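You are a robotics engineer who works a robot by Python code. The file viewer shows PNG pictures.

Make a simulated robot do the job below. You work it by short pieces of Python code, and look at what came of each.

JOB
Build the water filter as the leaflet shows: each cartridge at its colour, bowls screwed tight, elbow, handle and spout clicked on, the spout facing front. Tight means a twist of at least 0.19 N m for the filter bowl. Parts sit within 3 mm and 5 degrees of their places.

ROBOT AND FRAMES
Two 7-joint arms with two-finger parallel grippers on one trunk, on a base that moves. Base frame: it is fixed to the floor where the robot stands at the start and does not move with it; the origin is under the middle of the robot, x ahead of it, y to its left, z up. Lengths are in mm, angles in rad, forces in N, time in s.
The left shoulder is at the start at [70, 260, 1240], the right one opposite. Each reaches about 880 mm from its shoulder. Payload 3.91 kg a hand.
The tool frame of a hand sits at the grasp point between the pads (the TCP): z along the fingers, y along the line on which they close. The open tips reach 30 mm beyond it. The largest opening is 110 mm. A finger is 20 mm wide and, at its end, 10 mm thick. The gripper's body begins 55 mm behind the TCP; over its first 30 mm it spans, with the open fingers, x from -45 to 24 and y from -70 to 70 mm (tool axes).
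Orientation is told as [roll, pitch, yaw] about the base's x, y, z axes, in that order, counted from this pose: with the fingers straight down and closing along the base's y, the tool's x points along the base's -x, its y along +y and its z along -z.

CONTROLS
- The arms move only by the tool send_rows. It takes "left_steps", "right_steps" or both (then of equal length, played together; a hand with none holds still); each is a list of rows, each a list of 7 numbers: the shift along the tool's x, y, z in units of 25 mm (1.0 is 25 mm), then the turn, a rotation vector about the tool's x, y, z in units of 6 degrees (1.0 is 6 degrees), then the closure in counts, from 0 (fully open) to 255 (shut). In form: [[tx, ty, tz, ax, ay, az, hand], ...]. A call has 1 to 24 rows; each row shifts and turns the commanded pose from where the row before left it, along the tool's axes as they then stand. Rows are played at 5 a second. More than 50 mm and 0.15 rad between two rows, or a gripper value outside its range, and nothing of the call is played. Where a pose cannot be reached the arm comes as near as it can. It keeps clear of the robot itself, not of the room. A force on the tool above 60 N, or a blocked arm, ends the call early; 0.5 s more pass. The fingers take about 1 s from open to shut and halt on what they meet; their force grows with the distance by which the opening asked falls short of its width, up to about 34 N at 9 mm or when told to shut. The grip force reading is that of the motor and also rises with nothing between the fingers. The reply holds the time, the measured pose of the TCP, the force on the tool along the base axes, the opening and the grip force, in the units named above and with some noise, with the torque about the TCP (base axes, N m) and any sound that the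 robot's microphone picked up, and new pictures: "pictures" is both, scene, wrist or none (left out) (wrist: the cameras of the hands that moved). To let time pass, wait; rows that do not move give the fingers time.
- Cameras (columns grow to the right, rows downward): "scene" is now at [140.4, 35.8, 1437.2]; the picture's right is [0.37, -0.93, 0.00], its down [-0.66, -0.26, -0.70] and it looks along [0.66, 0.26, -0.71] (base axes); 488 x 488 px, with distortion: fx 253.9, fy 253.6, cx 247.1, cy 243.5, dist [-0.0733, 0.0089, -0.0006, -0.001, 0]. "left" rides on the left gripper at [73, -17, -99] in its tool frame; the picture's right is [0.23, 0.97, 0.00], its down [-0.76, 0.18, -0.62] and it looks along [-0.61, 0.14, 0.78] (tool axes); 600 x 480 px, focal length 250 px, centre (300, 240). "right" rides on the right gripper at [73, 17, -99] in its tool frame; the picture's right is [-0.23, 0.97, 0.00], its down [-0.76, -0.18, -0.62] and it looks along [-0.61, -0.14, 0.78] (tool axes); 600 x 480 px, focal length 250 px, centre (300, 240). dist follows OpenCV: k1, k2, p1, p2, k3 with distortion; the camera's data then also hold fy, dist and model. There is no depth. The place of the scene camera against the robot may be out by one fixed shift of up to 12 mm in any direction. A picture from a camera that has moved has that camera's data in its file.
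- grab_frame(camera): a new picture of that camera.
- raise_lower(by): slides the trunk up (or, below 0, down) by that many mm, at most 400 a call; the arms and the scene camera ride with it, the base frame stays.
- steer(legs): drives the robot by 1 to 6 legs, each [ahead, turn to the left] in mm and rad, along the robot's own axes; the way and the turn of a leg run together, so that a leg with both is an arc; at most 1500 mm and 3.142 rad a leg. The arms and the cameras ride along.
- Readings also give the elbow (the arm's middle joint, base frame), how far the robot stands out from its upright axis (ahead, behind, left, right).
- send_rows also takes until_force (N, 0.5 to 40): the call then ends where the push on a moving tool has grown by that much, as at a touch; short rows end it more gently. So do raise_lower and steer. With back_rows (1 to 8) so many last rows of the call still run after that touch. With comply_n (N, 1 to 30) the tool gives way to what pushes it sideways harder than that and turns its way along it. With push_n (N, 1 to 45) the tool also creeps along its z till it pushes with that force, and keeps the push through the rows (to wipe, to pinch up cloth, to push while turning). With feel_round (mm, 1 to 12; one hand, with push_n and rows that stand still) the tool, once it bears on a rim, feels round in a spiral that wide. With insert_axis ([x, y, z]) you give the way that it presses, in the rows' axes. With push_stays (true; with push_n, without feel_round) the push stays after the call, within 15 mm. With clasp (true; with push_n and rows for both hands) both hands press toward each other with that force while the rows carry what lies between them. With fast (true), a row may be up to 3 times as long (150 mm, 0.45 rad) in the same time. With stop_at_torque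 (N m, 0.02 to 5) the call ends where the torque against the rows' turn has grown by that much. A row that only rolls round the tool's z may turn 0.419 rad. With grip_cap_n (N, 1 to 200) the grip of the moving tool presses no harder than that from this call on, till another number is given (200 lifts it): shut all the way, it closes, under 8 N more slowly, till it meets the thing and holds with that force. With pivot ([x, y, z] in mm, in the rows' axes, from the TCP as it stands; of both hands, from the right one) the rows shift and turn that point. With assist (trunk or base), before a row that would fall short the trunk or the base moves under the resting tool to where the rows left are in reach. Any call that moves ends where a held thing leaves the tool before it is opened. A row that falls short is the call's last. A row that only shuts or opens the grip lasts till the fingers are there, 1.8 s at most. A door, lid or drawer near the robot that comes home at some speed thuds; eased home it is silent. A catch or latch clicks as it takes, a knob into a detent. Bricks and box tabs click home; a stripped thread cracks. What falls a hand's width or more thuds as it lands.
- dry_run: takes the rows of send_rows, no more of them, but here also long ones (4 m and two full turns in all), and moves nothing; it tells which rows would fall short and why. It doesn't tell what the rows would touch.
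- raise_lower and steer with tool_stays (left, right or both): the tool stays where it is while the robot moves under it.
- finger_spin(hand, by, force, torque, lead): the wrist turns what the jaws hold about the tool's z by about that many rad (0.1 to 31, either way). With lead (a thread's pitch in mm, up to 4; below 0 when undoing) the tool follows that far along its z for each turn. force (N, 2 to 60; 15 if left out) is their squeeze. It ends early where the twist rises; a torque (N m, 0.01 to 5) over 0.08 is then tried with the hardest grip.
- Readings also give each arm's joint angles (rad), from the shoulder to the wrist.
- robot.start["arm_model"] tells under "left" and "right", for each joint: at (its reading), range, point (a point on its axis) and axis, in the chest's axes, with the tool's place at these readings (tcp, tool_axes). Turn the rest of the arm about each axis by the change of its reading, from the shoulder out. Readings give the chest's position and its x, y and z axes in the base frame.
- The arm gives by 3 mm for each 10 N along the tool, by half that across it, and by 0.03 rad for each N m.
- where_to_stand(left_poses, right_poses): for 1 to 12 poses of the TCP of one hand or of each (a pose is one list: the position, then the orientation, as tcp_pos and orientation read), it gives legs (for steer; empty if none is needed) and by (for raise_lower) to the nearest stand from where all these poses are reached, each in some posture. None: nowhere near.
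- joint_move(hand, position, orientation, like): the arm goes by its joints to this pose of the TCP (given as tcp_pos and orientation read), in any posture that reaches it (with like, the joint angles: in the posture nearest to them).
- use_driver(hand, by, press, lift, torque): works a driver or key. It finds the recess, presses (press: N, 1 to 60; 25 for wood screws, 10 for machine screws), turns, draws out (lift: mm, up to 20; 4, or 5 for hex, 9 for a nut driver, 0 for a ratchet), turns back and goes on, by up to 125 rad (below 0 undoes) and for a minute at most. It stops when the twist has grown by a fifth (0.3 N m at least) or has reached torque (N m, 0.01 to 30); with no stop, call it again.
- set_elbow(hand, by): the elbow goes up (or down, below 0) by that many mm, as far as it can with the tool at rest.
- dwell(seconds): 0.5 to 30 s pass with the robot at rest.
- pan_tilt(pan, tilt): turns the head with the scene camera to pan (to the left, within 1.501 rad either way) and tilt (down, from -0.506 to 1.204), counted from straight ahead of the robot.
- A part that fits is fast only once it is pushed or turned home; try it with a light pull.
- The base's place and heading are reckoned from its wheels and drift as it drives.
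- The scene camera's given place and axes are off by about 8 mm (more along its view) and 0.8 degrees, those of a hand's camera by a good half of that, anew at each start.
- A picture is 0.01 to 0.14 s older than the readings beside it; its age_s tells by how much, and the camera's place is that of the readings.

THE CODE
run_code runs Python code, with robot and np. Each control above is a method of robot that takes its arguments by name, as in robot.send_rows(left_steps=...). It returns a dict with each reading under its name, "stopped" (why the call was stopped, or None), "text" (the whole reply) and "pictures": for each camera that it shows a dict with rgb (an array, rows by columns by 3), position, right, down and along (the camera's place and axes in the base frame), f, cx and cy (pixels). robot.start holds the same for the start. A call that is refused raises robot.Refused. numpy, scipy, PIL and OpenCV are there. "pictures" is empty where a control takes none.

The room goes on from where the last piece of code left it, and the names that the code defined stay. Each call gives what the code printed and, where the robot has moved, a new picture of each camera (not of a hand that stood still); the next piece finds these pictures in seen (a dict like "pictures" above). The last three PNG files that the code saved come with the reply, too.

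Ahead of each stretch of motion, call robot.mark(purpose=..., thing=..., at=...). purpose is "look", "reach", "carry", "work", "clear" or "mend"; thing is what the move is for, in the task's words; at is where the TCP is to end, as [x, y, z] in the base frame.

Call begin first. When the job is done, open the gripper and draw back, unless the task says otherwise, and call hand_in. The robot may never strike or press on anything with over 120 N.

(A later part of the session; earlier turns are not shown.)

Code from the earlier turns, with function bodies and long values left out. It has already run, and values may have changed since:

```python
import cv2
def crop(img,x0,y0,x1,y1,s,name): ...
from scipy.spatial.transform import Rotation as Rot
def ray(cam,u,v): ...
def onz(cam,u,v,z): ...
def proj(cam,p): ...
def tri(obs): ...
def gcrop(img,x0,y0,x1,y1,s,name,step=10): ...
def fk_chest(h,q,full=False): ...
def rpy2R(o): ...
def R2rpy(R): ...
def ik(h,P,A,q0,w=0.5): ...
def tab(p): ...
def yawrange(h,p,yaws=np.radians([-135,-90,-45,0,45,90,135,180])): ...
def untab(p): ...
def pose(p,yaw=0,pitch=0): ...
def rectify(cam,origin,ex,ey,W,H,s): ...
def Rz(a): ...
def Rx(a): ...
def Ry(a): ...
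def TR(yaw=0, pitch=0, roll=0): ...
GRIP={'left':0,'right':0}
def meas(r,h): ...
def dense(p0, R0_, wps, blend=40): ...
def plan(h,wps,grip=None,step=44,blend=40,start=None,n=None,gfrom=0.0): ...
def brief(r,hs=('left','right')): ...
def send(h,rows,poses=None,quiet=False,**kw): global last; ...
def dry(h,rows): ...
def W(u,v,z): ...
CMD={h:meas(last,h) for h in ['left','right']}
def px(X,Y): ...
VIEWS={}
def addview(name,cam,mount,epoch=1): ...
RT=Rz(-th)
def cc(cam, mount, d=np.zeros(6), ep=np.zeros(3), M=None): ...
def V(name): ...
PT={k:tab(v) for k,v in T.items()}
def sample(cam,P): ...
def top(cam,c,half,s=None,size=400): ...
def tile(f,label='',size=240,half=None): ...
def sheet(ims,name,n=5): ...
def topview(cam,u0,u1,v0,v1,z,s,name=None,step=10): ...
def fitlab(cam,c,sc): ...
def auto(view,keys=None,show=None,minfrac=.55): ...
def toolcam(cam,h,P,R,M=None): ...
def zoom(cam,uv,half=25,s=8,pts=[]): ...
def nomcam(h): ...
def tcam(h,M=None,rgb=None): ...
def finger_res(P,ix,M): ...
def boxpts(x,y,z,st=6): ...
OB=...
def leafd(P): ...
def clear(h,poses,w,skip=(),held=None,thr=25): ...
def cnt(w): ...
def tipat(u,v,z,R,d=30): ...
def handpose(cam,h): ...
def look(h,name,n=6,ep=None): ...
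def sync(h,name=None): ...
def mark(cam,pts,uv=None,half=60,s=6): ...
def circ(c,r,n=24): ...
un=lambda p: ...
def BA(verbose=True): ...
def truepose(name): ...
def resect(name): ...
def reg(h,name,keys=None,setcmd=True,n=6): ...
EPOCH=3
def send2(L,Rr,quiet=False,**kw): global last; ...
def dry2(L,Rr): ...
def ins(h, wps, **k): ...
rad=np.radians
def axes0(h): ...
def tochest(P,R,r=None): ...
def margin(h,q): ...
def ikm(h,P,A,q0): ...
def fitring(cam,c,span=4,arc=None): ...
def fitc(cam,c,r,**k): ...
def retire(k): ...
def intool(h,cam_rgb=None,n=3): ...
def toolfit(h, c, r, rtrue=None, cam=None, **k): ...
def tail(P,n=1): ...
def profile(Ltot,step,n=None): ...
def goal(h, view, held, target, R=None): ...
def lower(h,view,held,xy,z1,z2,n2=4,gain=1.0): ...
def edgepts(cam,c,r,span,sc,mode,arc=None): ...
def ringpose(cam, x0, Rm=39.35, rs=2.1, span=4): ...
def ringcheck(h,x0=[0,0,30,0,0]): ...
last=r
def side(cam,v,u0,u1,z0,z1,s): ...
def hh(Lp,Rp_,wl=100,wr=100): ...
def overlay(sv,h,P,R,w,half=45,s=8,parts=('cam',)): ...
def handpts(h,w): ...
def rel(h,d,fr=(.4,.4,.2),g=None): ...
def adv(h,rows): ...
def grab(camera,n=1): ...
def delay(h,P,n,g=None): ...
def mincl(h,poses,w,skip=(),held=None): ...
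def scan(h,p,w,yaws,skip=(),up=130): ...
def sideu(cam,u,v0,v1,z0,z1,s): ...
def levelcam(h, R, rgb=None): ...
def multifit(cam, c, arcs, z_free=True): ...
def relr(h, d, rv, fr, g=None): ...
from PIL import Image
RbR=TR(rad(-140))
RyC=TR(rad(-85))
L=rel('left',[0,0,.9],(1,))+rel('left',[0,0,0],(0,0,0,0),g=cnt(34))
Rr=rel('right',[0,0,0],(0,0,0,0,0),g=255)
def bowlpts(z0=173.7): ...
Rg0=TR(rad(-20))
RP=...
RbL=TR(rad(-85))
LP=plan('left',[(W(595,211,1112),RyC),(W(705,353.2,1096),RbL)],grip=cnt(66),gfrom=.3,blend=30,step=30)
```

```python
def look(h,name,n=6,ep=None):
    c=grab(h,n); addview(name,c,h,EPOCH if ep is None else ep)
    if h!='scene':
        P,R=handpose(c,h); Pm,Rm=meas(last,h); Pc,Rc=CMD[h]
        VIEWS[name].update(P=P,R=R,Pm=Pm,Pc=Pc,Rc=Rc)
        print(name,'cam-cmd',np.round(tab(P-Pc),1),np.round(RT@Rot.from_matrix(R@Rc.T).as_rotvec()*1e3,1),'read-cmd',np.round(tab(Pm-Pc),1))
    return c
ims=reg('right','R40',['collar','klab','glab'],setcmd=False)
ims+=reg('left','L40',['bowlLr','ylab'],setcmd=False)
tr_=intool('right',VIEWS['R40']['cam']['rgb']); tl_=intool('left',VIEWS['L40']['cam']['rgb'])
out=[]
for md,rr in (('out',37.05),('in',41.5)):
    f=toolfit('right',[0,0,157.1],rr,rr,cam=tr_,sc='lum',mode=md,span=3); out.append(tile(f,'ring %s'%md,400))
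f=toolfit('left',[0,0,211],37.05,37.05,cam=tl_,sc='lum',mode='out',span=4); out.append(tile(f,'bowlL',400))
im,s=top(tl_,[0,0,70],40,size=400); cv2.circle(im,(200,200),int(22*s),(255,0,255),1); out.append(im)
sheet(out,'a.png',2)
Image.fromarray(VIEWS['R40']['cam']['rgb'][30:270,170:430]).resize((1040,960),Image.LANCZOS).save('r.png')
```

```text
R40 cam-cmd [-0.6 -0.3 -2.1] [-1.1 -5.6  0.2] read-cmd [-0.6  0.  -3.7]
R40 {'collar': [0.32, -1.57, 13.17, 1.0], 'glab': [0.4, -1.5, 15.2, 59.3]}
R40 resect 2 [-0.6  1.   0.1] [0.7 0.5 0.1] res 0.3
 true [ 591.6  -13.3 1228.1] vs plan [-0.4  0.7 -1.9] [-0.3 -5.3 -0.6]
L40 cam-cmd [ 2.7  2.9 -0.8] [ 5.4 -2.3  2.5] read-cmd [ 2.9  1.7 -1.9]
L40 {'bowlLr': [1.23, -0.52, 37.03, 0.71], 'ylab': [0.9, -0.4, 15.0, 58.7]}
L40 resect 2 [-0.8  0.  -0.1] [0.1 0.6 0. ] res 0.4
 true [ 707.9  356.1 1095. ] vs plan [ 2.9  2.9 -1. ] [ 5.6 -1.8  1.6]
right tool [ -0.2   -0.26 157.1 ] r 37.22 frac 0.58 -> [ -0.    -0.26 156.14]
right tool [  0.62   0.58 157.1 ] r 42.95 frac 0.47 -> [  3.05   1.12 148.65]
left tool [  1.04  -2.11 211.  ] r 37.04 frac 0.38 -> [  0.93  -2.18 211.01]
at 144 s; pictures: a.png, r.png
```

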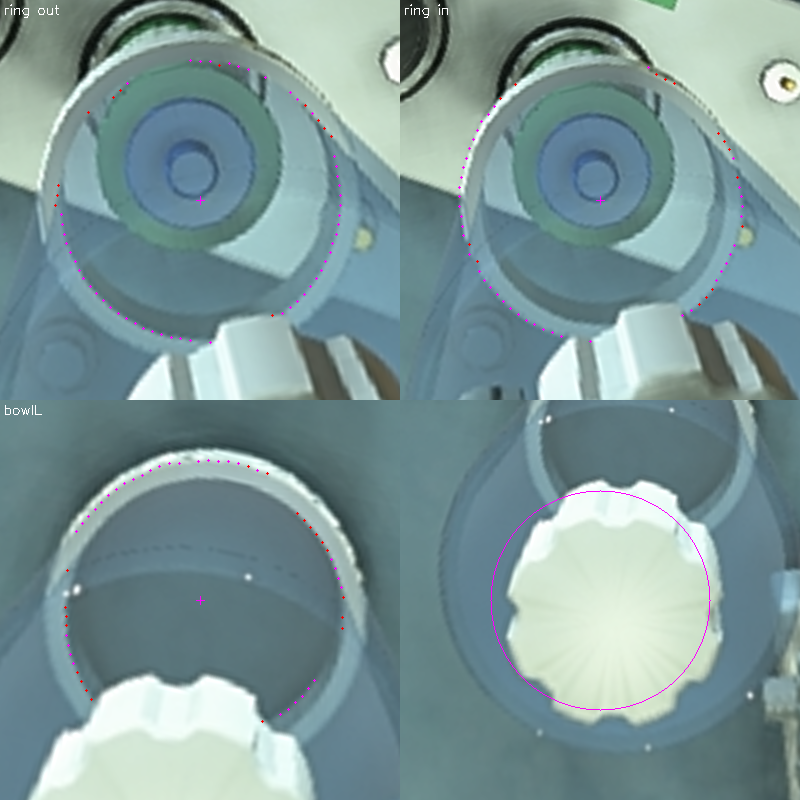

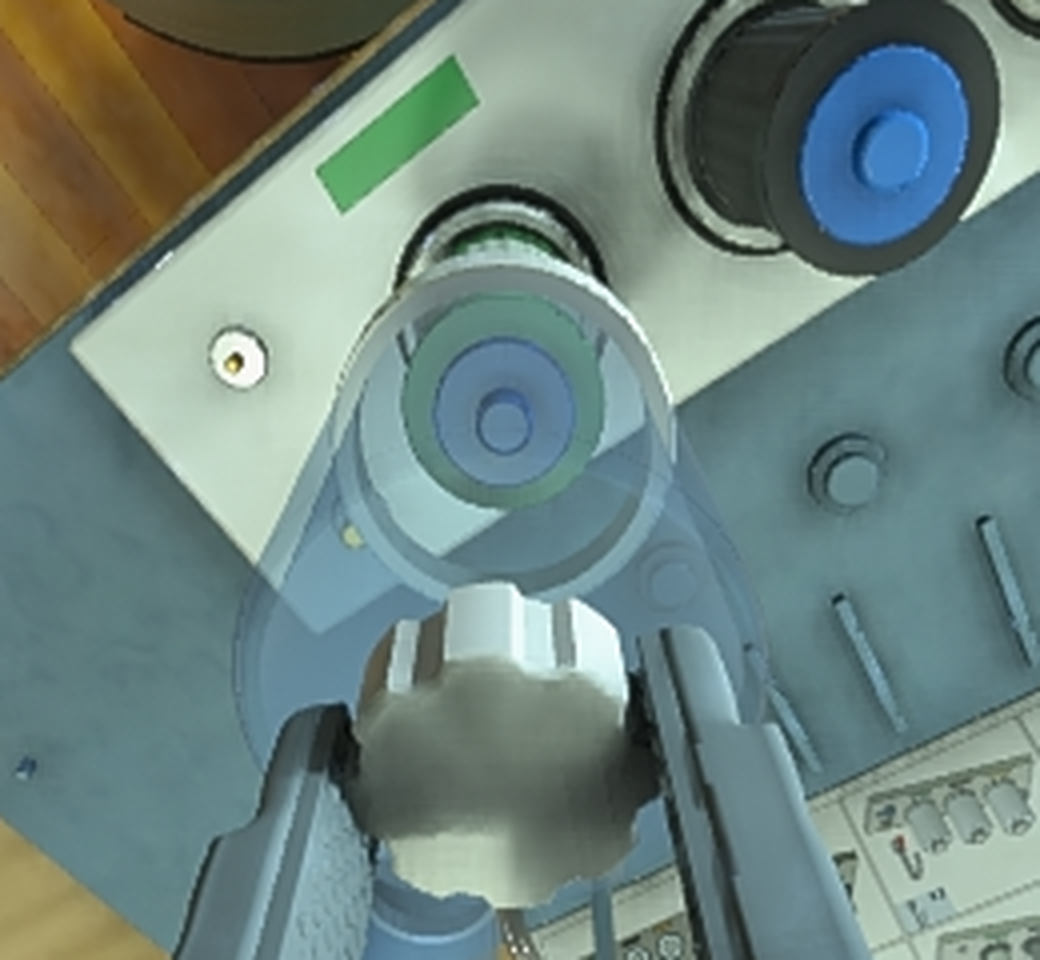

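```python
RbL=TR(rad(-64.5))
RP=plan('right',[(W(592,-14.3,1096.5),Rg0)],step=24)
LP=plan('left',[(W(703.4,351.4,1043.5),RbL)],step=14)
print(len(RP[0]),len(LP[0]))
robot.mark(purpose='carry',thing='first bowl down over the green cartridge',at=list(W(592,-14,1095)))
r=send2(LP,RP)
ims=reg('right','R41',['collar','klab','glab'],setcmd=False)
ims+=reg('left','L41',['bowlLr','ylab'],setcmd=False)
tr_=intool('right',VIEWS['R41']['cam']['rgb']); tl_=intool('left',VIEWS['L41']['cam']['rgb'])
out=[]
f=toolfit('right',[0,0,157.1],37.05,37.05,cam=tr_,sc='lum',mode='out',span=2); out.append(tile(f,'ring',400))
f=toolfit('left',[0,0,159],37.05,37.05,cam=tl_,sc='lum',mode='out',span=3); out.append(tile(f,'bowlL',400))
im,s=top(tl_,[0,0,17.5],40,size=400); cv2.circle(im,(200,200),int(22*s),(255,0,255),1); out.append(im)
sheet(out,'a.png',3)
Image.fromarray(VIEWS['R41']['cam']['rgb'][50:230,200:400]).resize((1000,900),Image.LANCZOS).save('r.png')
```

```text
9 12
t 146.3 stopped: None
left tab [ 703.2  352.6 1044.2] rpy [0.007, 0.002, -0.819] F [-0.6, -0.1, -0.3] M [-0.01, 0.0, -0.04] w 65.2 g 0.0 q [2.054, 0.641, -2.143, 1.772, -1.234, 0.312, 1.461]
right tab [ 591.6  -13.6 1093.6] rpy [0.004, -0.004, -0.039] F [0.0, 0.7, -1.5] M [-0.02, -0.02, 0.01] w 42.5 g 34.0 q [2.227, 0.101, -1.95, 2.098, -0.981, 0.414, -2.309]
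  >> left joints allow a turn about the tool's z of: [4.538, -1.571]
  >> right joints allow a turn about the tool's z of: [5.236, -0.698]
  err left [-0.2  1.2  0.7]
  err right [-0.4  0.7 -2.9]
R41 cam-cmd [ 0.5  0.1 -1. ] [ 1.2 -8.3 -1.3] read-cmd [-0.4  0.7 -2.9]
R41 {'collar': [1.95, -0.98, 12.83, 1.0], 'glab': [2.3, -1.6, 15.4, 59.5]}
R41 resect 2 [-2.4  0.8  0.3] [-0.1  0.7  0.4] res 0.5
 true [ 590.9  -12.8 1096. ] vs plan [-1.1  1.5 -0.5] [ 1.3 -7.6 -1.9]
L41 cam-cmd [-0.6  1.6 -0.1] [ 6.  -5.7 -2.4] read-cmd [-0.2  1.2  0.7]
L41 {'bowlLr': [0.99, -0.71, 36.75, 0.83], 'ylab': [3.3, 1.2, 14.9, 58.1]}
L41 resect 2 [-1.7  0.7  2.5] [-0.7  1.  -0.6] res 1.0
 true [ 702.3  353.8 1045.8] vs plan [-1.1  2.4  2.3] [ 5.6 -4.5 -4.1]
right tool [ -0.27  -0.29 157.1 ] r 37.32 frac 0.53 -> [ 1.2000e-01 -2.4000e-01  1.5548e+02]
left tool [ -1.01   0.67 159.  ] r 36.58 frac 0.82 -> [ -2.07   0.79 162.24]
at 146 s; pictures: scene, right, left, a.png, r.png
```

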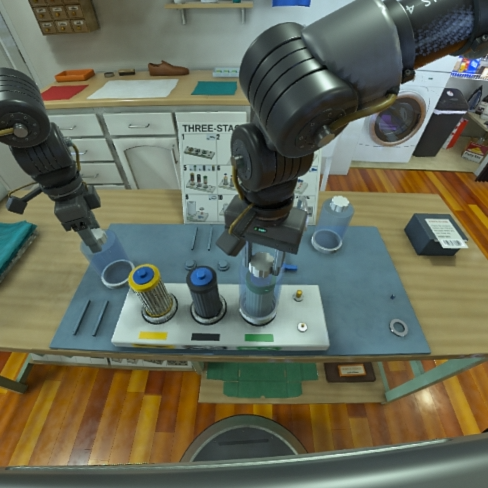

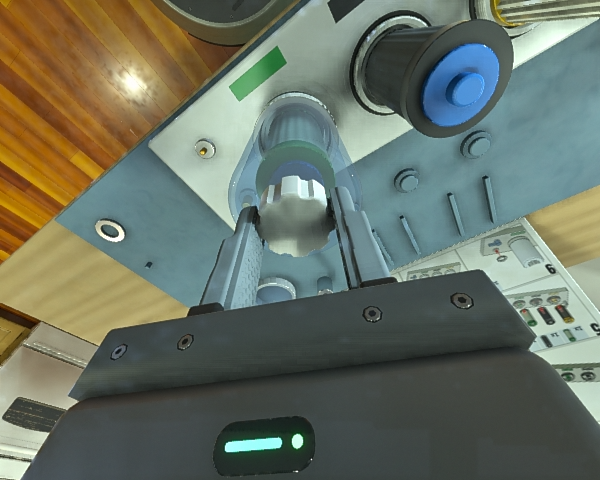

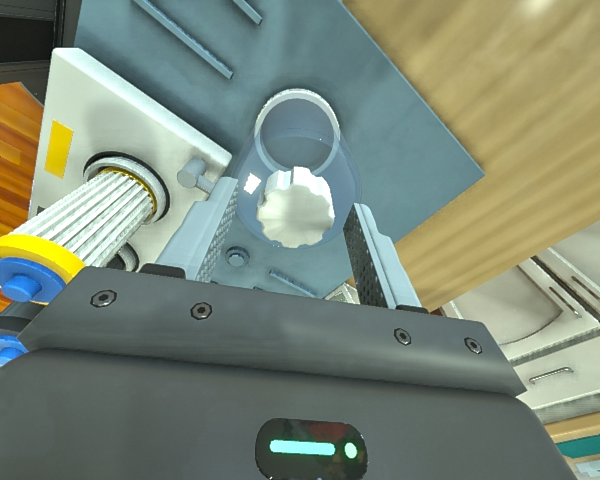

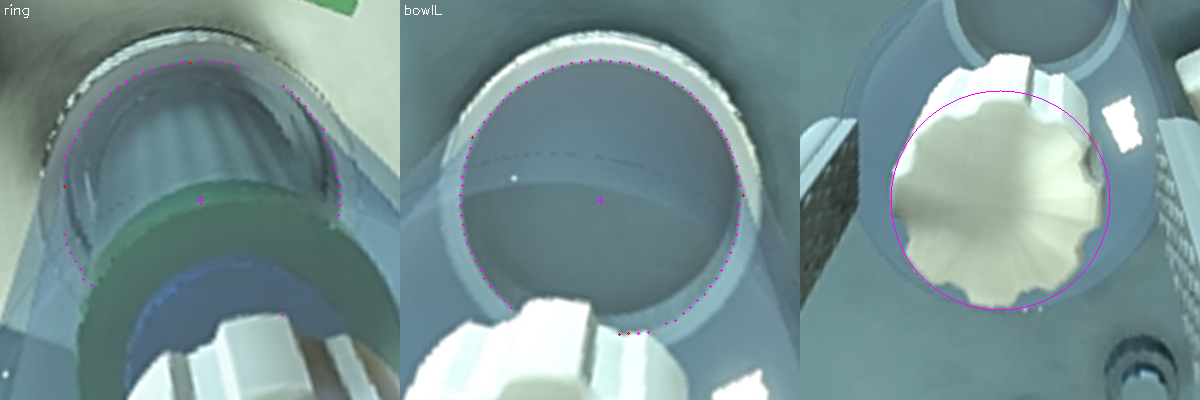

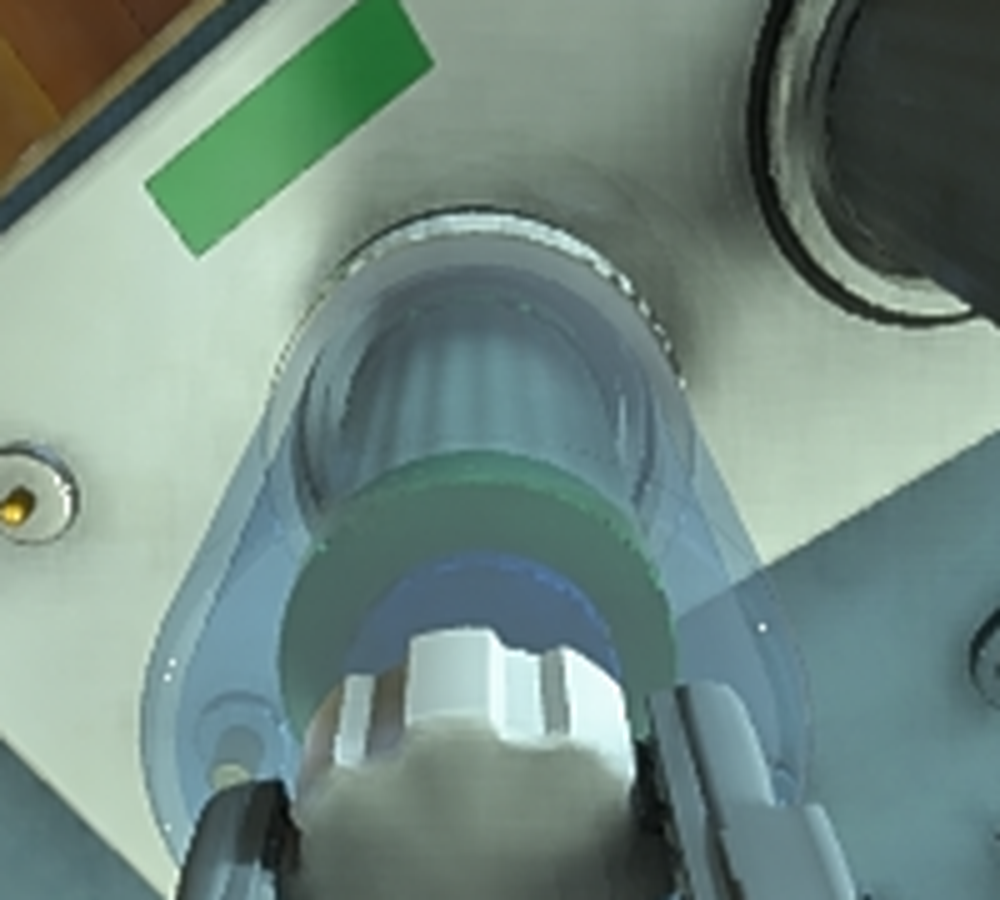

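```python
c=V('R41'); P,R=truepose('R41')
Pt=tab(P); zt=Pt[2]-157.1
f=fitc(c,[592,-14,zt],37.2,sc='lum',mode='out',span=2); print('ring',np.round(f['c'],2),f['r'],f['frac'])
out=[tile(f,'ring',400)]
# neighbour's O-ring (outer edge) as a close landmark
g=fitc(c,[593.2,98.1,904.5],40.3,sc='dark',mode='in',span=3,arc=[(170,320)]); print('k oring',np.round(g['c'],2),g['r'],g['frac']); out.append(tile(g,'k',400))
g=fitc(c,[592,-14,904.5],40.3,sc='dark',mode='in',span=3,arc=[(130,200)],fixr=True); print('g oring',np.round(g['c'],2),g['r'],g['frac']); out.append(tile(g,'g',400))
g=fitc(c,[592,-14,1029.3],28.3,sc='lum',mode='any',span=2,arc=[(90,240)]); print('g cart',np.round(g['c'],2),g['r'],g['frac']); out.append(tile(g,'gc',400))
sheet(out,'a.png',2)
cs=look('scene','S41',8)
uv=proj(V('S41'),[592,-14,915]); Image.fromarray(zoom(cs,uv,35,12)).save('s.png')
print(np.round(tab(P+R@np.array([-.1,-.28,173.7])),2))
```

```text
ring [592.31 -13.07 938.89] 37.31324750439928 0.5111111111111111
k oring [593.98  98.82 904.5 ] 41.37108536245789 1.0
g oring [589.54 -20.62 904.5 ] 40.3 0.3333333333333333
g cart [ 593.6  -13.9 1029.3] 29.375879459241787 0.5
[592.21 -12.89 922.29]
at 146 s; pictures: a.png, s.png
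```

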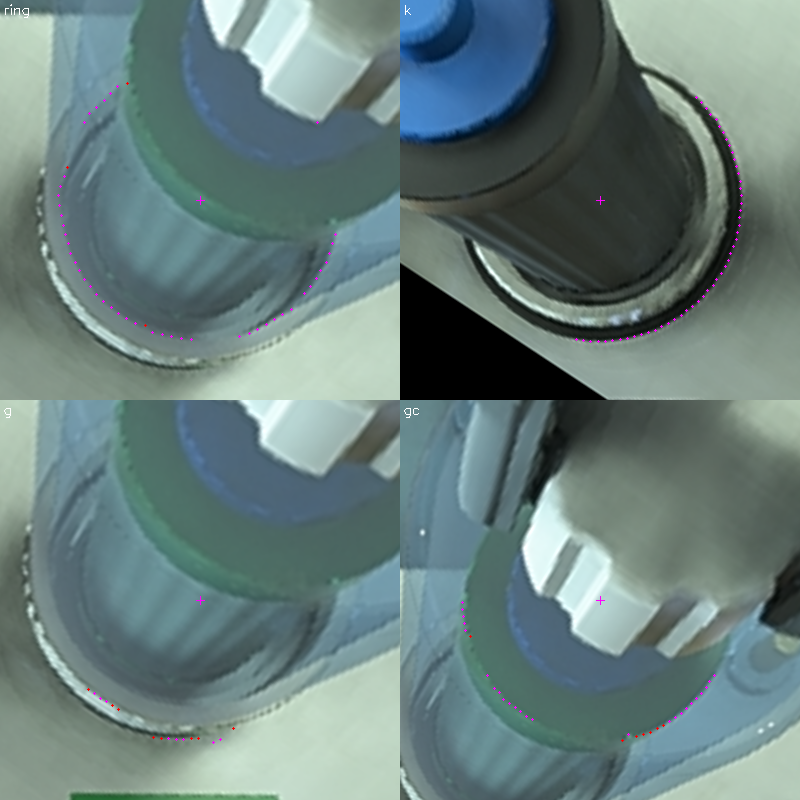

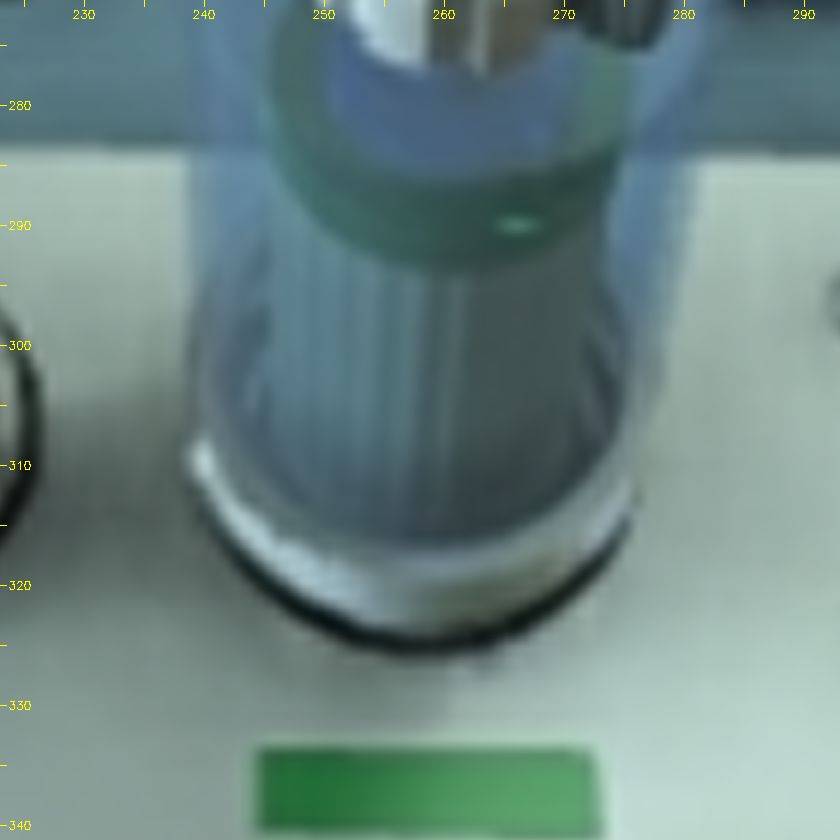

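```python
robot.mark(purpose='carry',thing='first bowl onto its neck',at=list(W(592,-14,1084)))
d=CMD['right'][1].T@(RT.T@np.array([.8,-.6,-3.0]))
rows=relr('right',d,[-.001,.005,0],(.6,.4))+rel('right',[0,0,14],[1/9]*9)
r=send('right',*adv('right',rows),until_force=3)
ims=reg('right','R42',['collar','glab'],setcmd=False)
cs=look('scene','S42',8)
uv=proj(V('S41'),[592,-14,915]); a=zoom(VIEWS['S41']['cam'],uv,30,10); b=zoom(cs,uv,30,10); sheet([a,b],'s.png',2)
```

```text
t 147.9 stopped: stopped in row 5 (right hand): the force on the tool changed by as much as was asked; the commanded pose now lies on the row's line, as far along as the tool got
right tab [ 591.6  -14.8 1089.2] rpy [-0.001, 0.005, -0.04] F [-1.9, 1.2, -0.9] M [0.06, 0.15, 0.02] w 42.5 g 34.0 q [2.211, 0.106, -1.957, 2.098, -0.979, 0.405, -2.318]
  >> right joints allow a turn about the tool's z of: [5.236, -0.698]
  >> stopped in row 5 (right hand): the force on the tool changed by as much as was asked; the commanded pose now lies on the row's line, as far along as the tool got
  err [-1.1  0.1  9.7] [ 0.002  0.001 -0.001]
R42 cam-cmd [ 1.8 -0.3 -0.1] [ 2.1 -0.3  0.2] read-cmd [0. 0. 0.]
R42 {'collar': [0.96, 0.69, 12.8, 1.0], 'glab': [1.6, -1.3, 15.4, 59.5]}
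R42 resect 2 [-1.8  1.   1. ] [-0.8  0.2  0.7] res 1.1
 true [ 592.4  -13.8 1090.3] vs plan [0.9 1.  1.1] [ 1.4  0.1 -0.1]
at 148 s; pictures: scene, right, s.png
```

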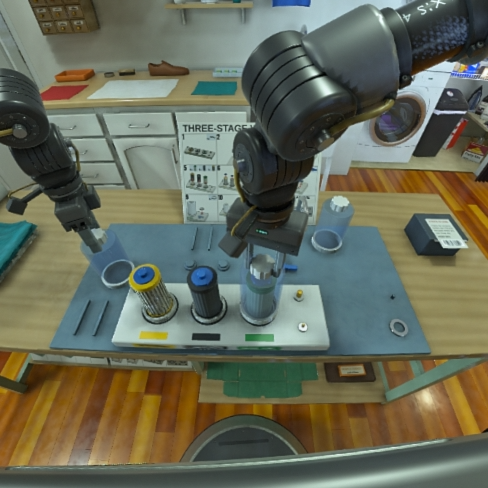

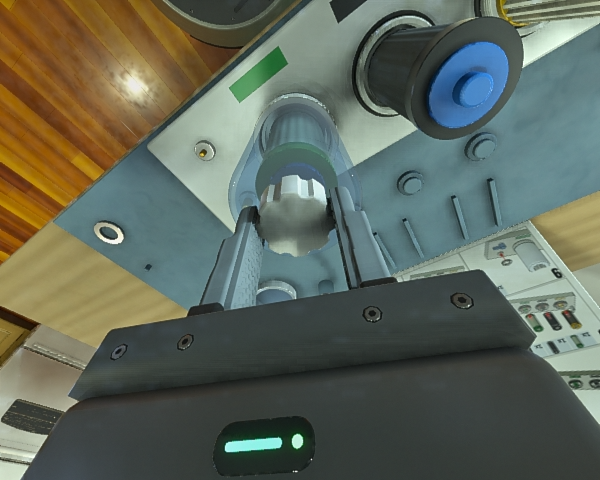

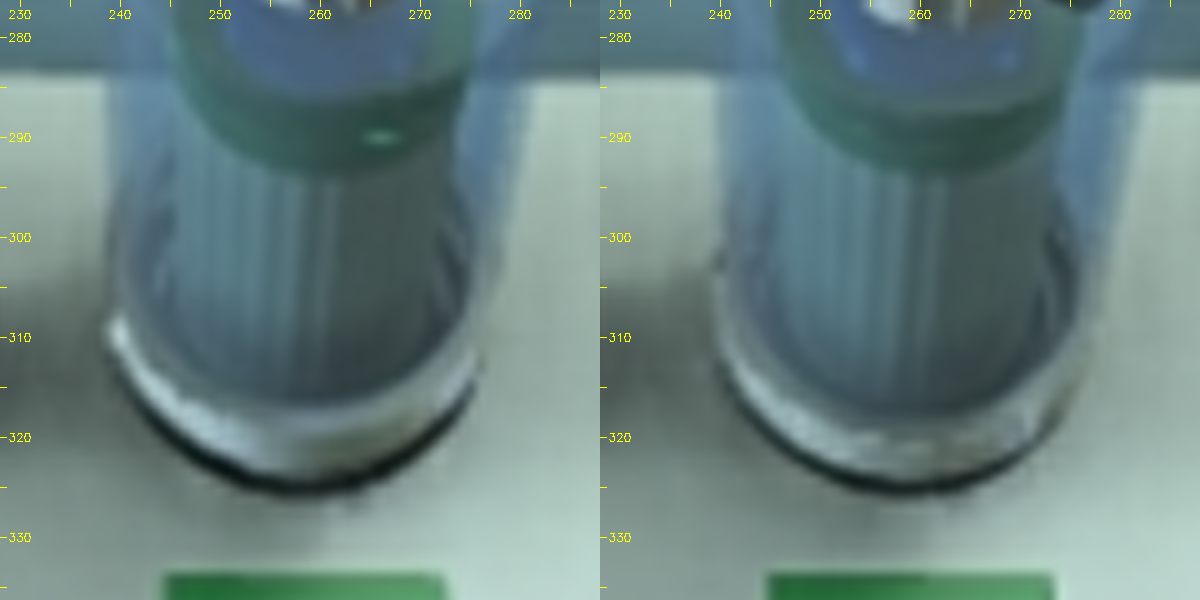

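```python
def bowlpos(h,name,sock,zr=157.1,nb=None):
    c=V(name); P,R=truepose(name); Pt=tab(P)
    t=intool(h,VIEWS[name]['cam']['rgb']); f=fitc(t,np.array([0,0,zr]),37.25,sc='lum',mode='out',span=2,fixr=True)
    ct=f['c']-PT['_o'+h]; ax=ct/np.linalg.norm(ct)
    b=tab(P+R@(ct*(zr+16.6)/zr)); print('in hand',np.round(ct,2),round(f['frac'],2),'bottom',np.round(b,2),'off',np.round(b[:2]-PT[sock][:2],2),'tcp off',np.round(Pt[:2]-PT[sock][:2],2),'tool z',np.round(RT@R[:,2]*1e3,1))
    return f
f=bowlpos('right','R42','gsock'); f1=bowlpos('right','R41','gsock')
for n in ('R41','R42'):
    g=fitc(V(n),[593.2,98.1,904.5],40.9,sc='dark',mode='in',span=3,arc=[(170,320)],fixr=True); print('k oring',np.round(g['c'],2),g['r'],g['frac'])
    g=fitlab(V(n),PT['glab'],'green'); print(np.round(g['c']-PT['glab'],2))
a=cv2.resize(VIEWS['R41']['cam']['rgb'][75:155,245:355],None,fx=8,fy=8,interpolation=cv2.INTER_CUBIC);b=cv2.resize(VIEWS['R42']['cam']['rgb'][75:155,245:355],None,fx=8,fy=8,interpolation=cv2.INTER_CUBIC)
sheet([a,b],'a.png',1)
```

```text
in hand [ -0.74  -0.4  157.32] 0.54 bottom [592.17 -14.1  916.38] off [ 0.18 -0.15] tcp off [0.46 0.17] tool z [   -5.2     2.2 -1000. ]
in hand [ -0.35  -0.38 157.32] 0.52 bottom [592.44 -13.13 922.05] off [0.44 0.83] tcp off [-1.09  1.14] tool z [    7.6     1.3 -1000. ]
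k oring [593.7   98.31 904.5 ] 40.9 1.0
[ 0.03 -0.1   0.  ]
k oring [593.73  98.41 904.5 ] 40.9 1.0
[ 0.03 -0.1   0.  ]
at 148 s; pictures: a.png
```

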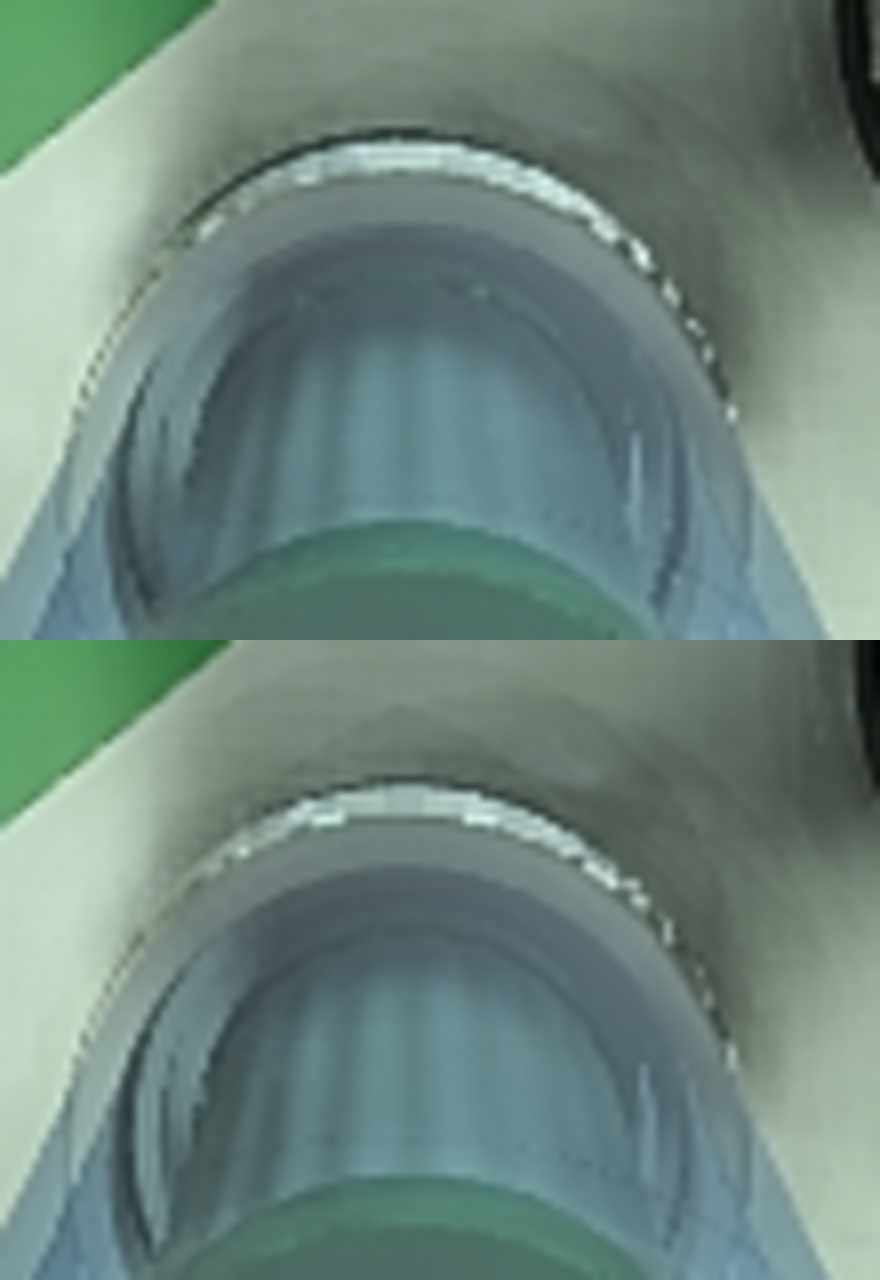

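```python
def twist(h,angs,lead=0.,g=None):
    g=GRIP[h] if g is None else g
    return [[0,0,float(lead*a/2/np.pi/25),0,0,float(a/np.radians(6)),float(g)] for a in angs]
robot.mark(purpose='work',thing='screw the first bowl on',at=list(W(592,-14,1082)))
rows=twist('right',[.1,.2]+[.27]*7+[.18,.08])
r=send('right',rows,push_n=4,stop_at_torque=.2)
ims=reg('right','R43',['collar','glab','klab'],setcmd=False)
f=bowlpos('right','R43','gsock')
```

```text
t 150.5 stopped: None
right tab [ 590.1  -15.2 1087.8] rpy [-0.001, -0.002, -2.496] F [-3.1, 2.2, 2.7] M [0.0, 0.03, 0.03] w 42.5 g 33.3 q [2.086, 0.14, -1.789, 2.093, -1.187, 0.372, 0.117]
  >> right joints allow a turn about the tool's z of: [2.793, -3.142]
R43 cam-cmd [ 1.4 -0.4  0.2] [ 0.2 -0.7  0.9] read-cmd [0. 0. 0.]
R43 {'collar': [-2.26, -0.4, 12.69, 1.0], 'klab': [0.8, -1.0, 15.5, 59.6]}
R43 resect 2 [0.1 0.9 0.9] [1.3 0.4 4.9] res 1.0
 true [ 592.7  -15.5 1089.1] vs plan [ 2.6 -0.3  1.3] [ 1.6 -0.7  4.8]
in hand [ -0.23  -0.32 157.32] 0.49 bottom [592.06 -14.92 915.14] off [ 0.06 -0.96] tcp off [ 0.69 -1.54] tool z [   -1.5     1.9 -1000. ]
at 150 s; pictures: scene, right
```

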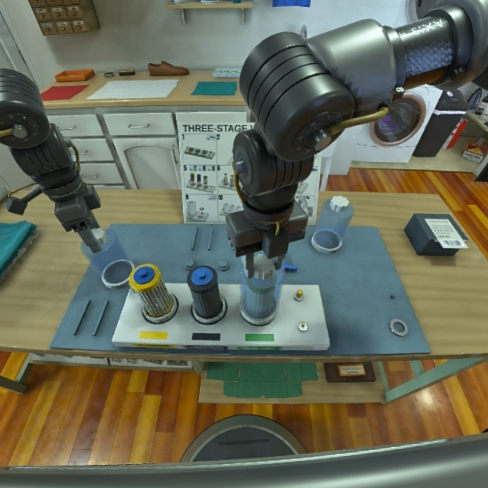

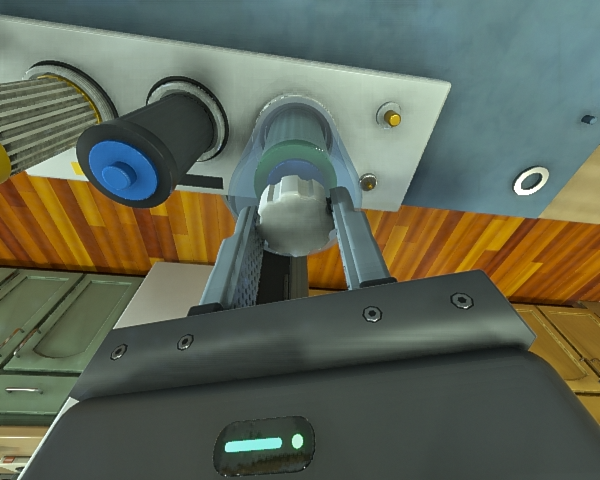

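```python
def ease(h,rows,k=.13,n=2):
    # add a small sideways shift along the felt side force to the first rows
    F=np.array(last[h+'_force'],float); F[2]=0; d=CMD[h][1].T@F*k
    for i in range(n): rows[i][0]+=float(d[0]/25/n); rows[i][1]+=float(d[1]/25/n)
    return rows
rows=ease('right',twist('right',[.12,.22]+[.28]*7+[.2,.1]))
r=send('right',rows,push_n=4,stop_at_torque=.2)
ims=reg('right','R44',['collar','glab','klab','ylab'],setcmd=False)
f=bowlpos('right','R44','gsock')
cs=look('scene','S44',8)
uv=proj(V('S41'),[592,-14,915]); a=zoom(VIEWS['S42']['cam'],uv,30,10); b=zoom(cs,uv,30,10); sheet([a,b],'s.png',2)
```

```text
t 153.2 stopped: None
right tab [ 592.9  -13.5 1085.5] rpy [0.0, -0.002, 1.19] F [-2.9, 4.1, -0.6] M [0.1, -0.17, 0.01] w 42.5 g 33.6 q [1.963, 0.154, -1.634, 2.08, -1.372, 0.335, 2.697]
  >> right joints allow a turn about the tool's z of: [0.175, -5.76]
R44 cam-cmd [-0.5 -1.1 -0.2] [ 1.3 -0.7 -1.3] read-cmd [0. 0. 0.]
R44 {'glab': [1.1, -0.7, 15.3, 59.1], 'klab': [1.8, -1.2, 15.5, 59.4], 'ylab': [2.5, -1.6, 15.1, 58.8]}
R44 resect 3 [-1.   0.2  0.7] [0.6 0.8 4.5] res 0.8
 true [ 591.7  -14.2 1086.2] vs plan [-1.2 -0.7  0.7] [ 2.1 -0.2  2.2]
in hand [ 4.0000e-02 -3.6000e-01  1.5732e+02] 0.51 bottom [592.25 -13.85 912.29] off [0.25 0.11] tcp off [-0.27 -0.23] tool z [    1.4     3.6 -1000. ]
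at 153 s; pictures: scene, right, s.png
```

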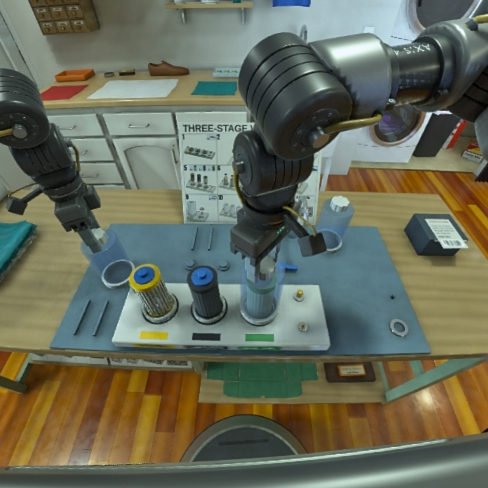

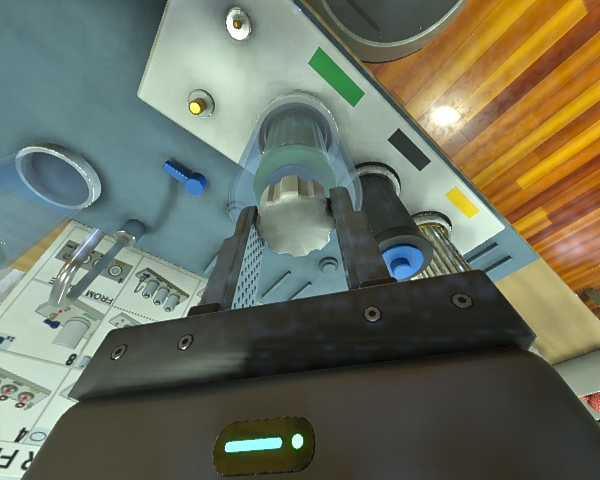

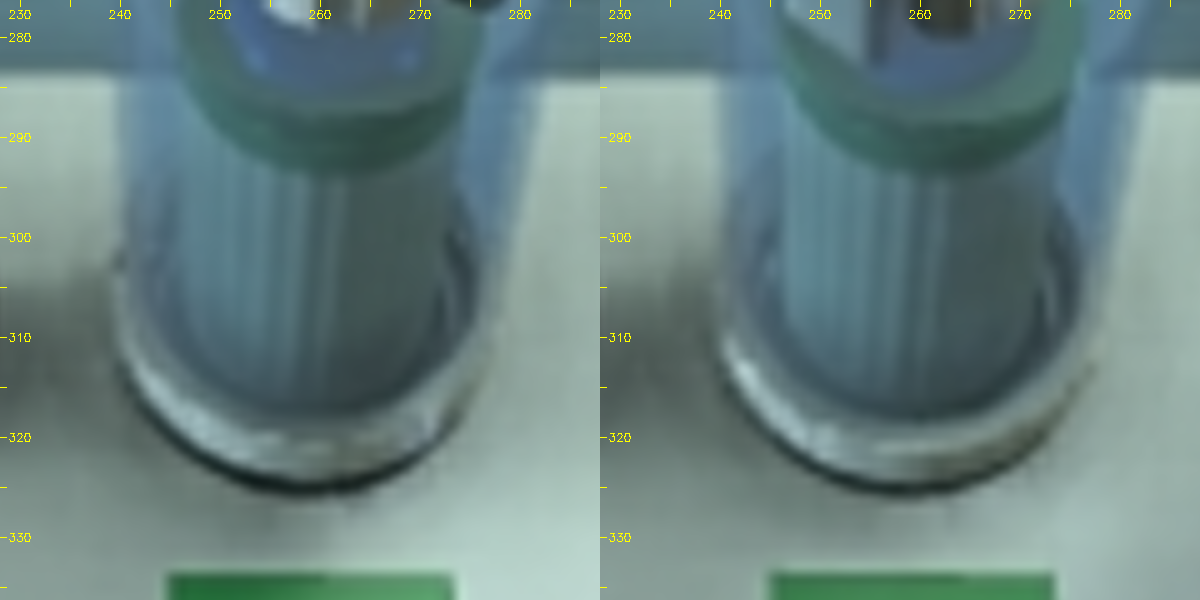

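```python
OB['gbowl']=[(592,-14,42,903,1052),(592,-14,22,903,1072)]
A_L=adv('left',rel('left',[-1.0,.6,3.0],(.6,.4))+rel('left',[0,0,0],(0,),g=255))
A_R=adv('right',rel('right',[0,0,0],(0,0))+rel('right',[0,0,0],(0,),g=cnt(57)))
Ry0=TR(rad(-22))
p0=tab(A_L[1][-1][0])
GL=GRIP['left']; GRIP['left']=255
LP=plan('left',[(W(p0[0],p0[1],1150),TR(rad(-58))),(W(660,296,1231),TR(rad(-40))),(W(594.5,210.1,1231),Ry0)],blend=60,step=32,start=A_L[1][-1]); GRIP['left']=GL
back=[.1,.25]+[.4]*12+[.248,.1]; print(sum(back),len(LP[0]))
rr=twist('right',[-a for a in back],g=cnt(57)); rr[0][2]=-1.5/25; rr[-1][2]=.7/25
RP=adv('right',rr)
clear('left',LP[1],43,skip=('bowlL',),held=bowlpts(175),thr=40); clear('right',RP[1],57,skip=('gbowl','gcart'),thr=40); hh(LP[1],RP[1],43,57)
dry2((A_L[0]+LP[0],None),(A_R[0]+RP[0],None))
ins('left',[(W(594.5,210.1,1231),Ry0),(W(594.5,210.1,1090),Ry0),(W(594.5,210.1,1090),TR(rad(-170))),(W(594.5,210.1,1090),TR(rad(-330)))])
```

```text
5.498 13
clear {'elbow': (31.7, 'held', 2), 'ycart': (14.0, 'held', 9)}
clear {}
hand-hand 96 at 11
dry2 19 every row is in reach
left every row is in reach
at 153 s; pictures: scene
```

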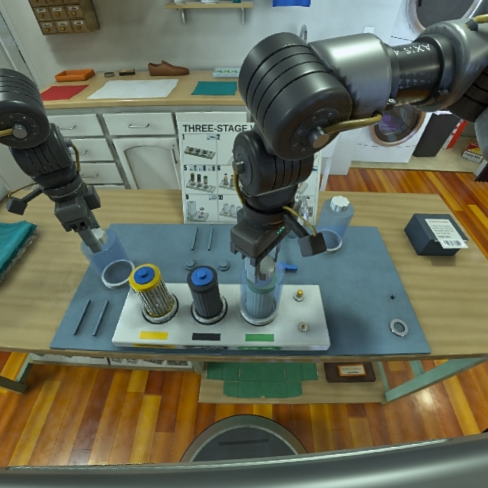

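```python
robot.mark(purpose='reach',thing='second bowl; new grip on the first bowl',at=list(A_L[1][-1][0]))
r=send2(A_L,A_R)
assert 41<r['left_width']<45 and r['right_width']>53 and not r['stopped']
retire('bowlLr'); OB.pop('bowlL')
robot.mark(purpose='carry',thing='second bowl to the yellow cartridge',at=list(W(594.5,210.1,1231)))
r=send2(LP,RP)
ims=reg('right','R45',['collar','glab','klab'],setcmd=False)
f=bowlpos('right','R45','gsock')
ims=reg('left','L45',['ylab','klab','glab'],setcmd=False)
f2=bowlpos('left','L45','ysock',159)
tr_=intool('right',VIEWS['R45']['cam']['rgb'])
im,s=top(tr_,[0,0,16.],40,size=400); cv2.circle(im,(200,200),int(22*s),(255,0,255),1)
sheet([tile(f,'R',400),im,tile(f2,'L',400)],'a.png',3)
```

```text
t 154.7 stopped: None
left tab [ 705.1  351.4 1040.2] rpy [0.005, -0.001, -0.818] F [-0.2, -0.4, 0.0] M [0.0, -0.01, -0.01] w 43.0 g 33.9 q [2.044, 0.641, -2.143, 1.766, -1.229, 0.309, 1.457]
right tab [ 591.7  -15.8 1085.6] rpy [-0.002, -0.003, 1.187] F [0.8, -0.5, 2.5] M [-0.01, -0.02, -0.03] w 56.5 g 0.1 q [1.963, 0.155, -1.634, 2.084, -1.374, 0.333, 2.698]
  >> left joints allow a turn about the tool's z of: [4.538, -1.571]
  >> right joints allow a turn about the tool's z of: [0.175, -5.76]
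  err left [ 0.8  0.7 -0.3]
  err right [-1.2 -2.2  0.1]
t 158.3 stopped: None
left tab [ 595.4  211.1 1231.3] rpy [0.006, -0.005, -0.077] F [0.0, -1.2, -1.8] M [0.02, -0.03, -0.01] w 43.0 g 33.7 q [2.508, 0.438, -1.963, 2.063, -1.203, 0.75, 2.723]
right tab [ 591.4  -16.  1085.6] rpy [0.001, -0.002, 0.406] F [-0.7, -0.4, 1.6] M [0.0, 0.03, -0.04] w 56.5 g 0.1 q [2.236, 0.094, -1.997, 2.107, -0.932, 0.398, -2.754]
  >> left joints allow a turn about the tool's z of: [5.76, -0.175]
  >> right joints allow a turn about the tool's z of: [5.76, -0.175]
  err left [0.9 1.  0.3]
  err right [-1.5 -2.5 -0.7]
R45 cam-cmd [-0.5 -3.5 -0.2] [-1.8 -0.5  1.8] read-cmd [-1.5 -2.5 -0.7]
R45 {'collar': [1.98, -1.8, 12.99, 1.0], 'glab': [1.7, -2.6, 15.4, 59.5], 'klab': [1.6, -2.6, 15.7, 59.8]}
R45 resect 3 [-2.2  1.9  0.5] [-0.1  0.6 -1. ] res 0.7
 true [ 591.2  -14.9 1086.9] vs plan [-1.7 -1.4  0.6] [-1.7  0.1 -0.1]
in hand [ -0.83   0.76 157.32] 0.52 bottom [592.28 -14.03 912.91] off [ 0.28 -0.07] tcp off [-0.76 -0.97] tool z [ 1.2e+00 -2.0e-01 -1.0e+03]
L45 cam-cmd [1.2 1.2 0.7] [ 5.7 -8.3 -3. ] read-cmd [0.9 1.  0.3]
L45 {'ylab': [2.2, -1.3, 15.1, 59.1], 'klab': [2.0, -1.3, 15.4, 59.4], 'glab': [1.8, -0.8, 15.0, 58.9]}
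L45 resect 3 [-1.9  0.5  0.3] [0.  1.3 0.8] res 0.7
 true [ 594.8  212.2 1231.9] vs plan [0.3 2.1 0.9] [ 6.2 -7.1 -3.1]
in hand [ 1.3000e-01 -1.1400e+00  1.5895e+02] 0.41 bottom [ 595.42  212.13 1056.3 ] off [0.95 1.98] tcp off [0.31 2.02] tool z [    7.1     6.1 -1000. ]
at 158 s; pictures: scene, right, left, a.png
```

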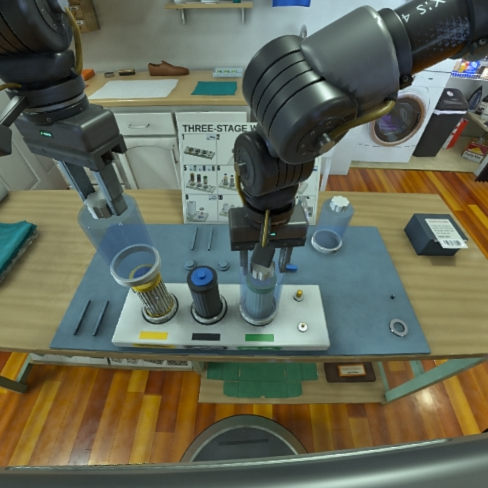

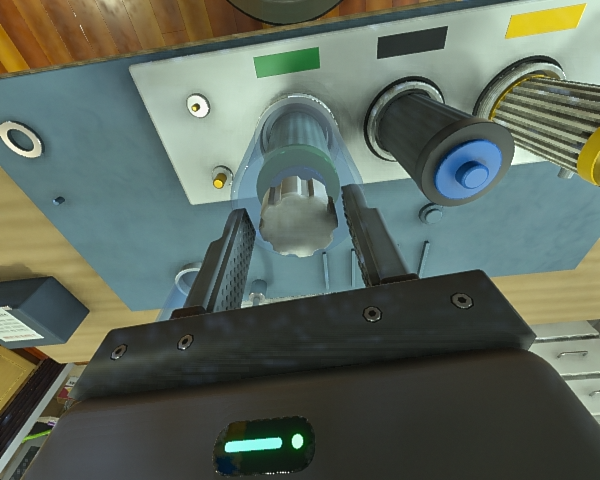

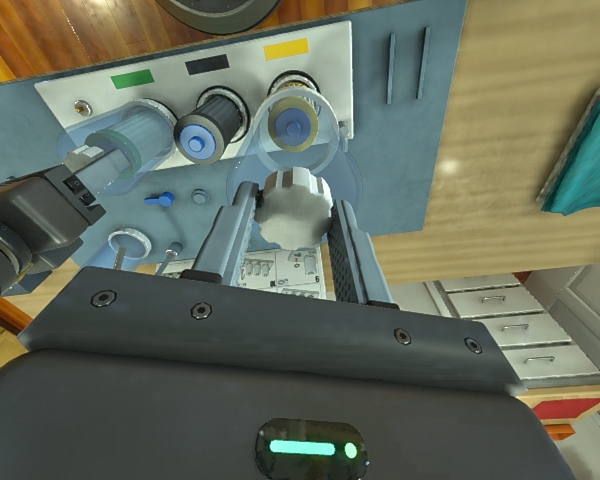

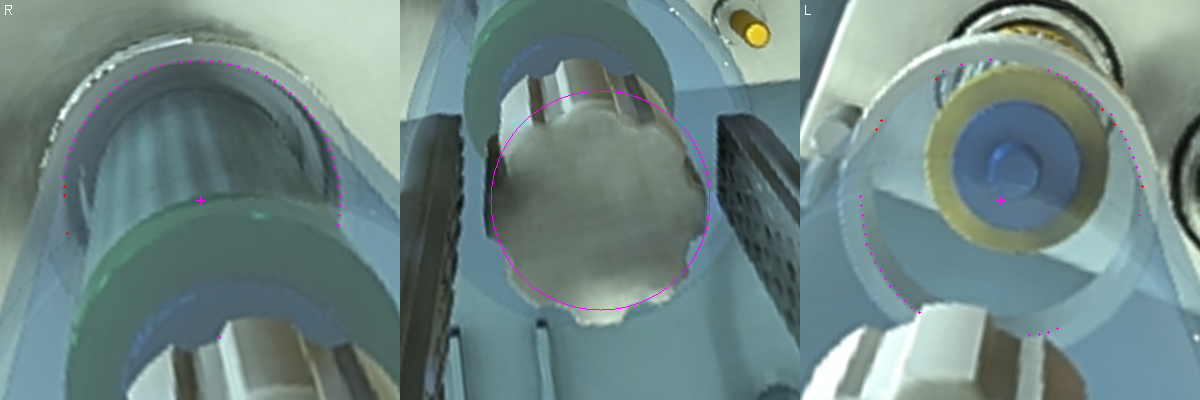

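```python
Ry1=Rot.from_rotvec(RT.T@np.array([-.004,.004,0])).as_matrix()@Ry0
LP=plan('left',[(W(594.4,209.4,1097.5),Ry1)],step=24)
RP=adv('right',rel('right',[-1.0,.8,-.4],(.6,.4))+rel('right',[0,0,0],(0,0,0,0),g=255))
sw=adv('right',twist('right',[.25]*22))[1]
hh([LP[1][-1]],sw,43,43)
robot.mark(purpose='carry',thing='second bowl down over the yellow cartridge',at=list(W(594.5,210.1,1097)))
r=send2(LP,RP)
ims=reg('left','L46',['ylab','klab','glab'],setcmd=False)
f2=bowlpos('left','L46','ysock',159)
ims=reg('right','R46',['collar','glab','klab'],setcmd=False)
f=bowlpos('right','R46','gsock')
sheet([tile(f,'R',400),tile(f2,'L',400)],'a.png',2)
```

```text
hand-hand 61 at 5
t 160.4 stopped: None
left tab [ 595.7  212.1 1097.1] rpy [0.006, -0.005, -0.077] F [0.4, -0.1, -0.9] M [-0.02, 0.02, -0.01] w 43.0 g 34.0 q [2.243, 0.433, -2.028, 2.232, -1.087, 0.38, 2.88]
right tab [ 592.2  -15.1 1086.7] rpy [0.0, 0.001, 0.403] F [-1.3, -0.7, 0.8] M [0.07, -0.04, 0.02] w 42.7 g 33.5 q [2.238, 0.089, -1.995, 2.098, -0.935, 0.407, -2.752]
  >> left joints allow a turn about the tool's z of: [5.76, 0.0]
  >> right joints allow a turn about the tool's z of: [5.76, -0.175]
  err left [ 1.3  2.7 -0.4]
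  err right [-1.6 -2.4 -0. ]
L46 cam-cmd [-0.1  1.5  0.6] [ 7.7 -9.9 -3.8] read-cmd [ 1.3  2.7 -0.4]
L46 {'ylab': [0.0, -1.1, 15.4, 59.5], 'klab': [-0.2, -1.2, 15.6, 59.6], 'glab': [-0.5, -1.1, 15.3, 59.4]}
L46 resect 3 [-0.3  0.9 -0.1] [0.4 0.1 1.6] res 0.6
 true [ 595.1  211.7 1098. ] vs plan [0.7 2.3 0.5] [ 8.1 -9.9 -3.1]
in hand [ -0.18  -0.9  158.95] 0.48 bottom [595.92 211.44 922.41] off [1.45 1.3 ] tcp off [0.61 1.58] tool z [    5.9     4.1 -1000. ]
R46 cam-cmd [-1.4 -2.3  0.9] [-3.6  0.7 -1.9] read-cmd [-1.6 -2.4 -0. ]
R46 {'collar': [0.48, -0.89, 12.96, 1.0], 'glab': [1.0, -1.6, 15.5, 59.7], 'klab': [1.1, -1.2, 15.7, 60.1]}
R46 resect 3 [-1.3  1.2  0. ] [-0.7  0.1  1. ] res 1.1
 true [ 591.9  -13.7 1087.8] vs plan [-1.9 -1.   1.1] [-4.2  1.  -1.8]
in hand [-1.8000e-01 -1.2000e-01  1.5732e+02] 0.54 bottom [592.2  -14.25 913.85] off [ 0.21 -0.29] tcp off [-0.04  0.29] tool z [ 3.0e-01 -2.7e+00 -1.0e+03]
at 160 s; pictures: scene, right, left, a.png
```

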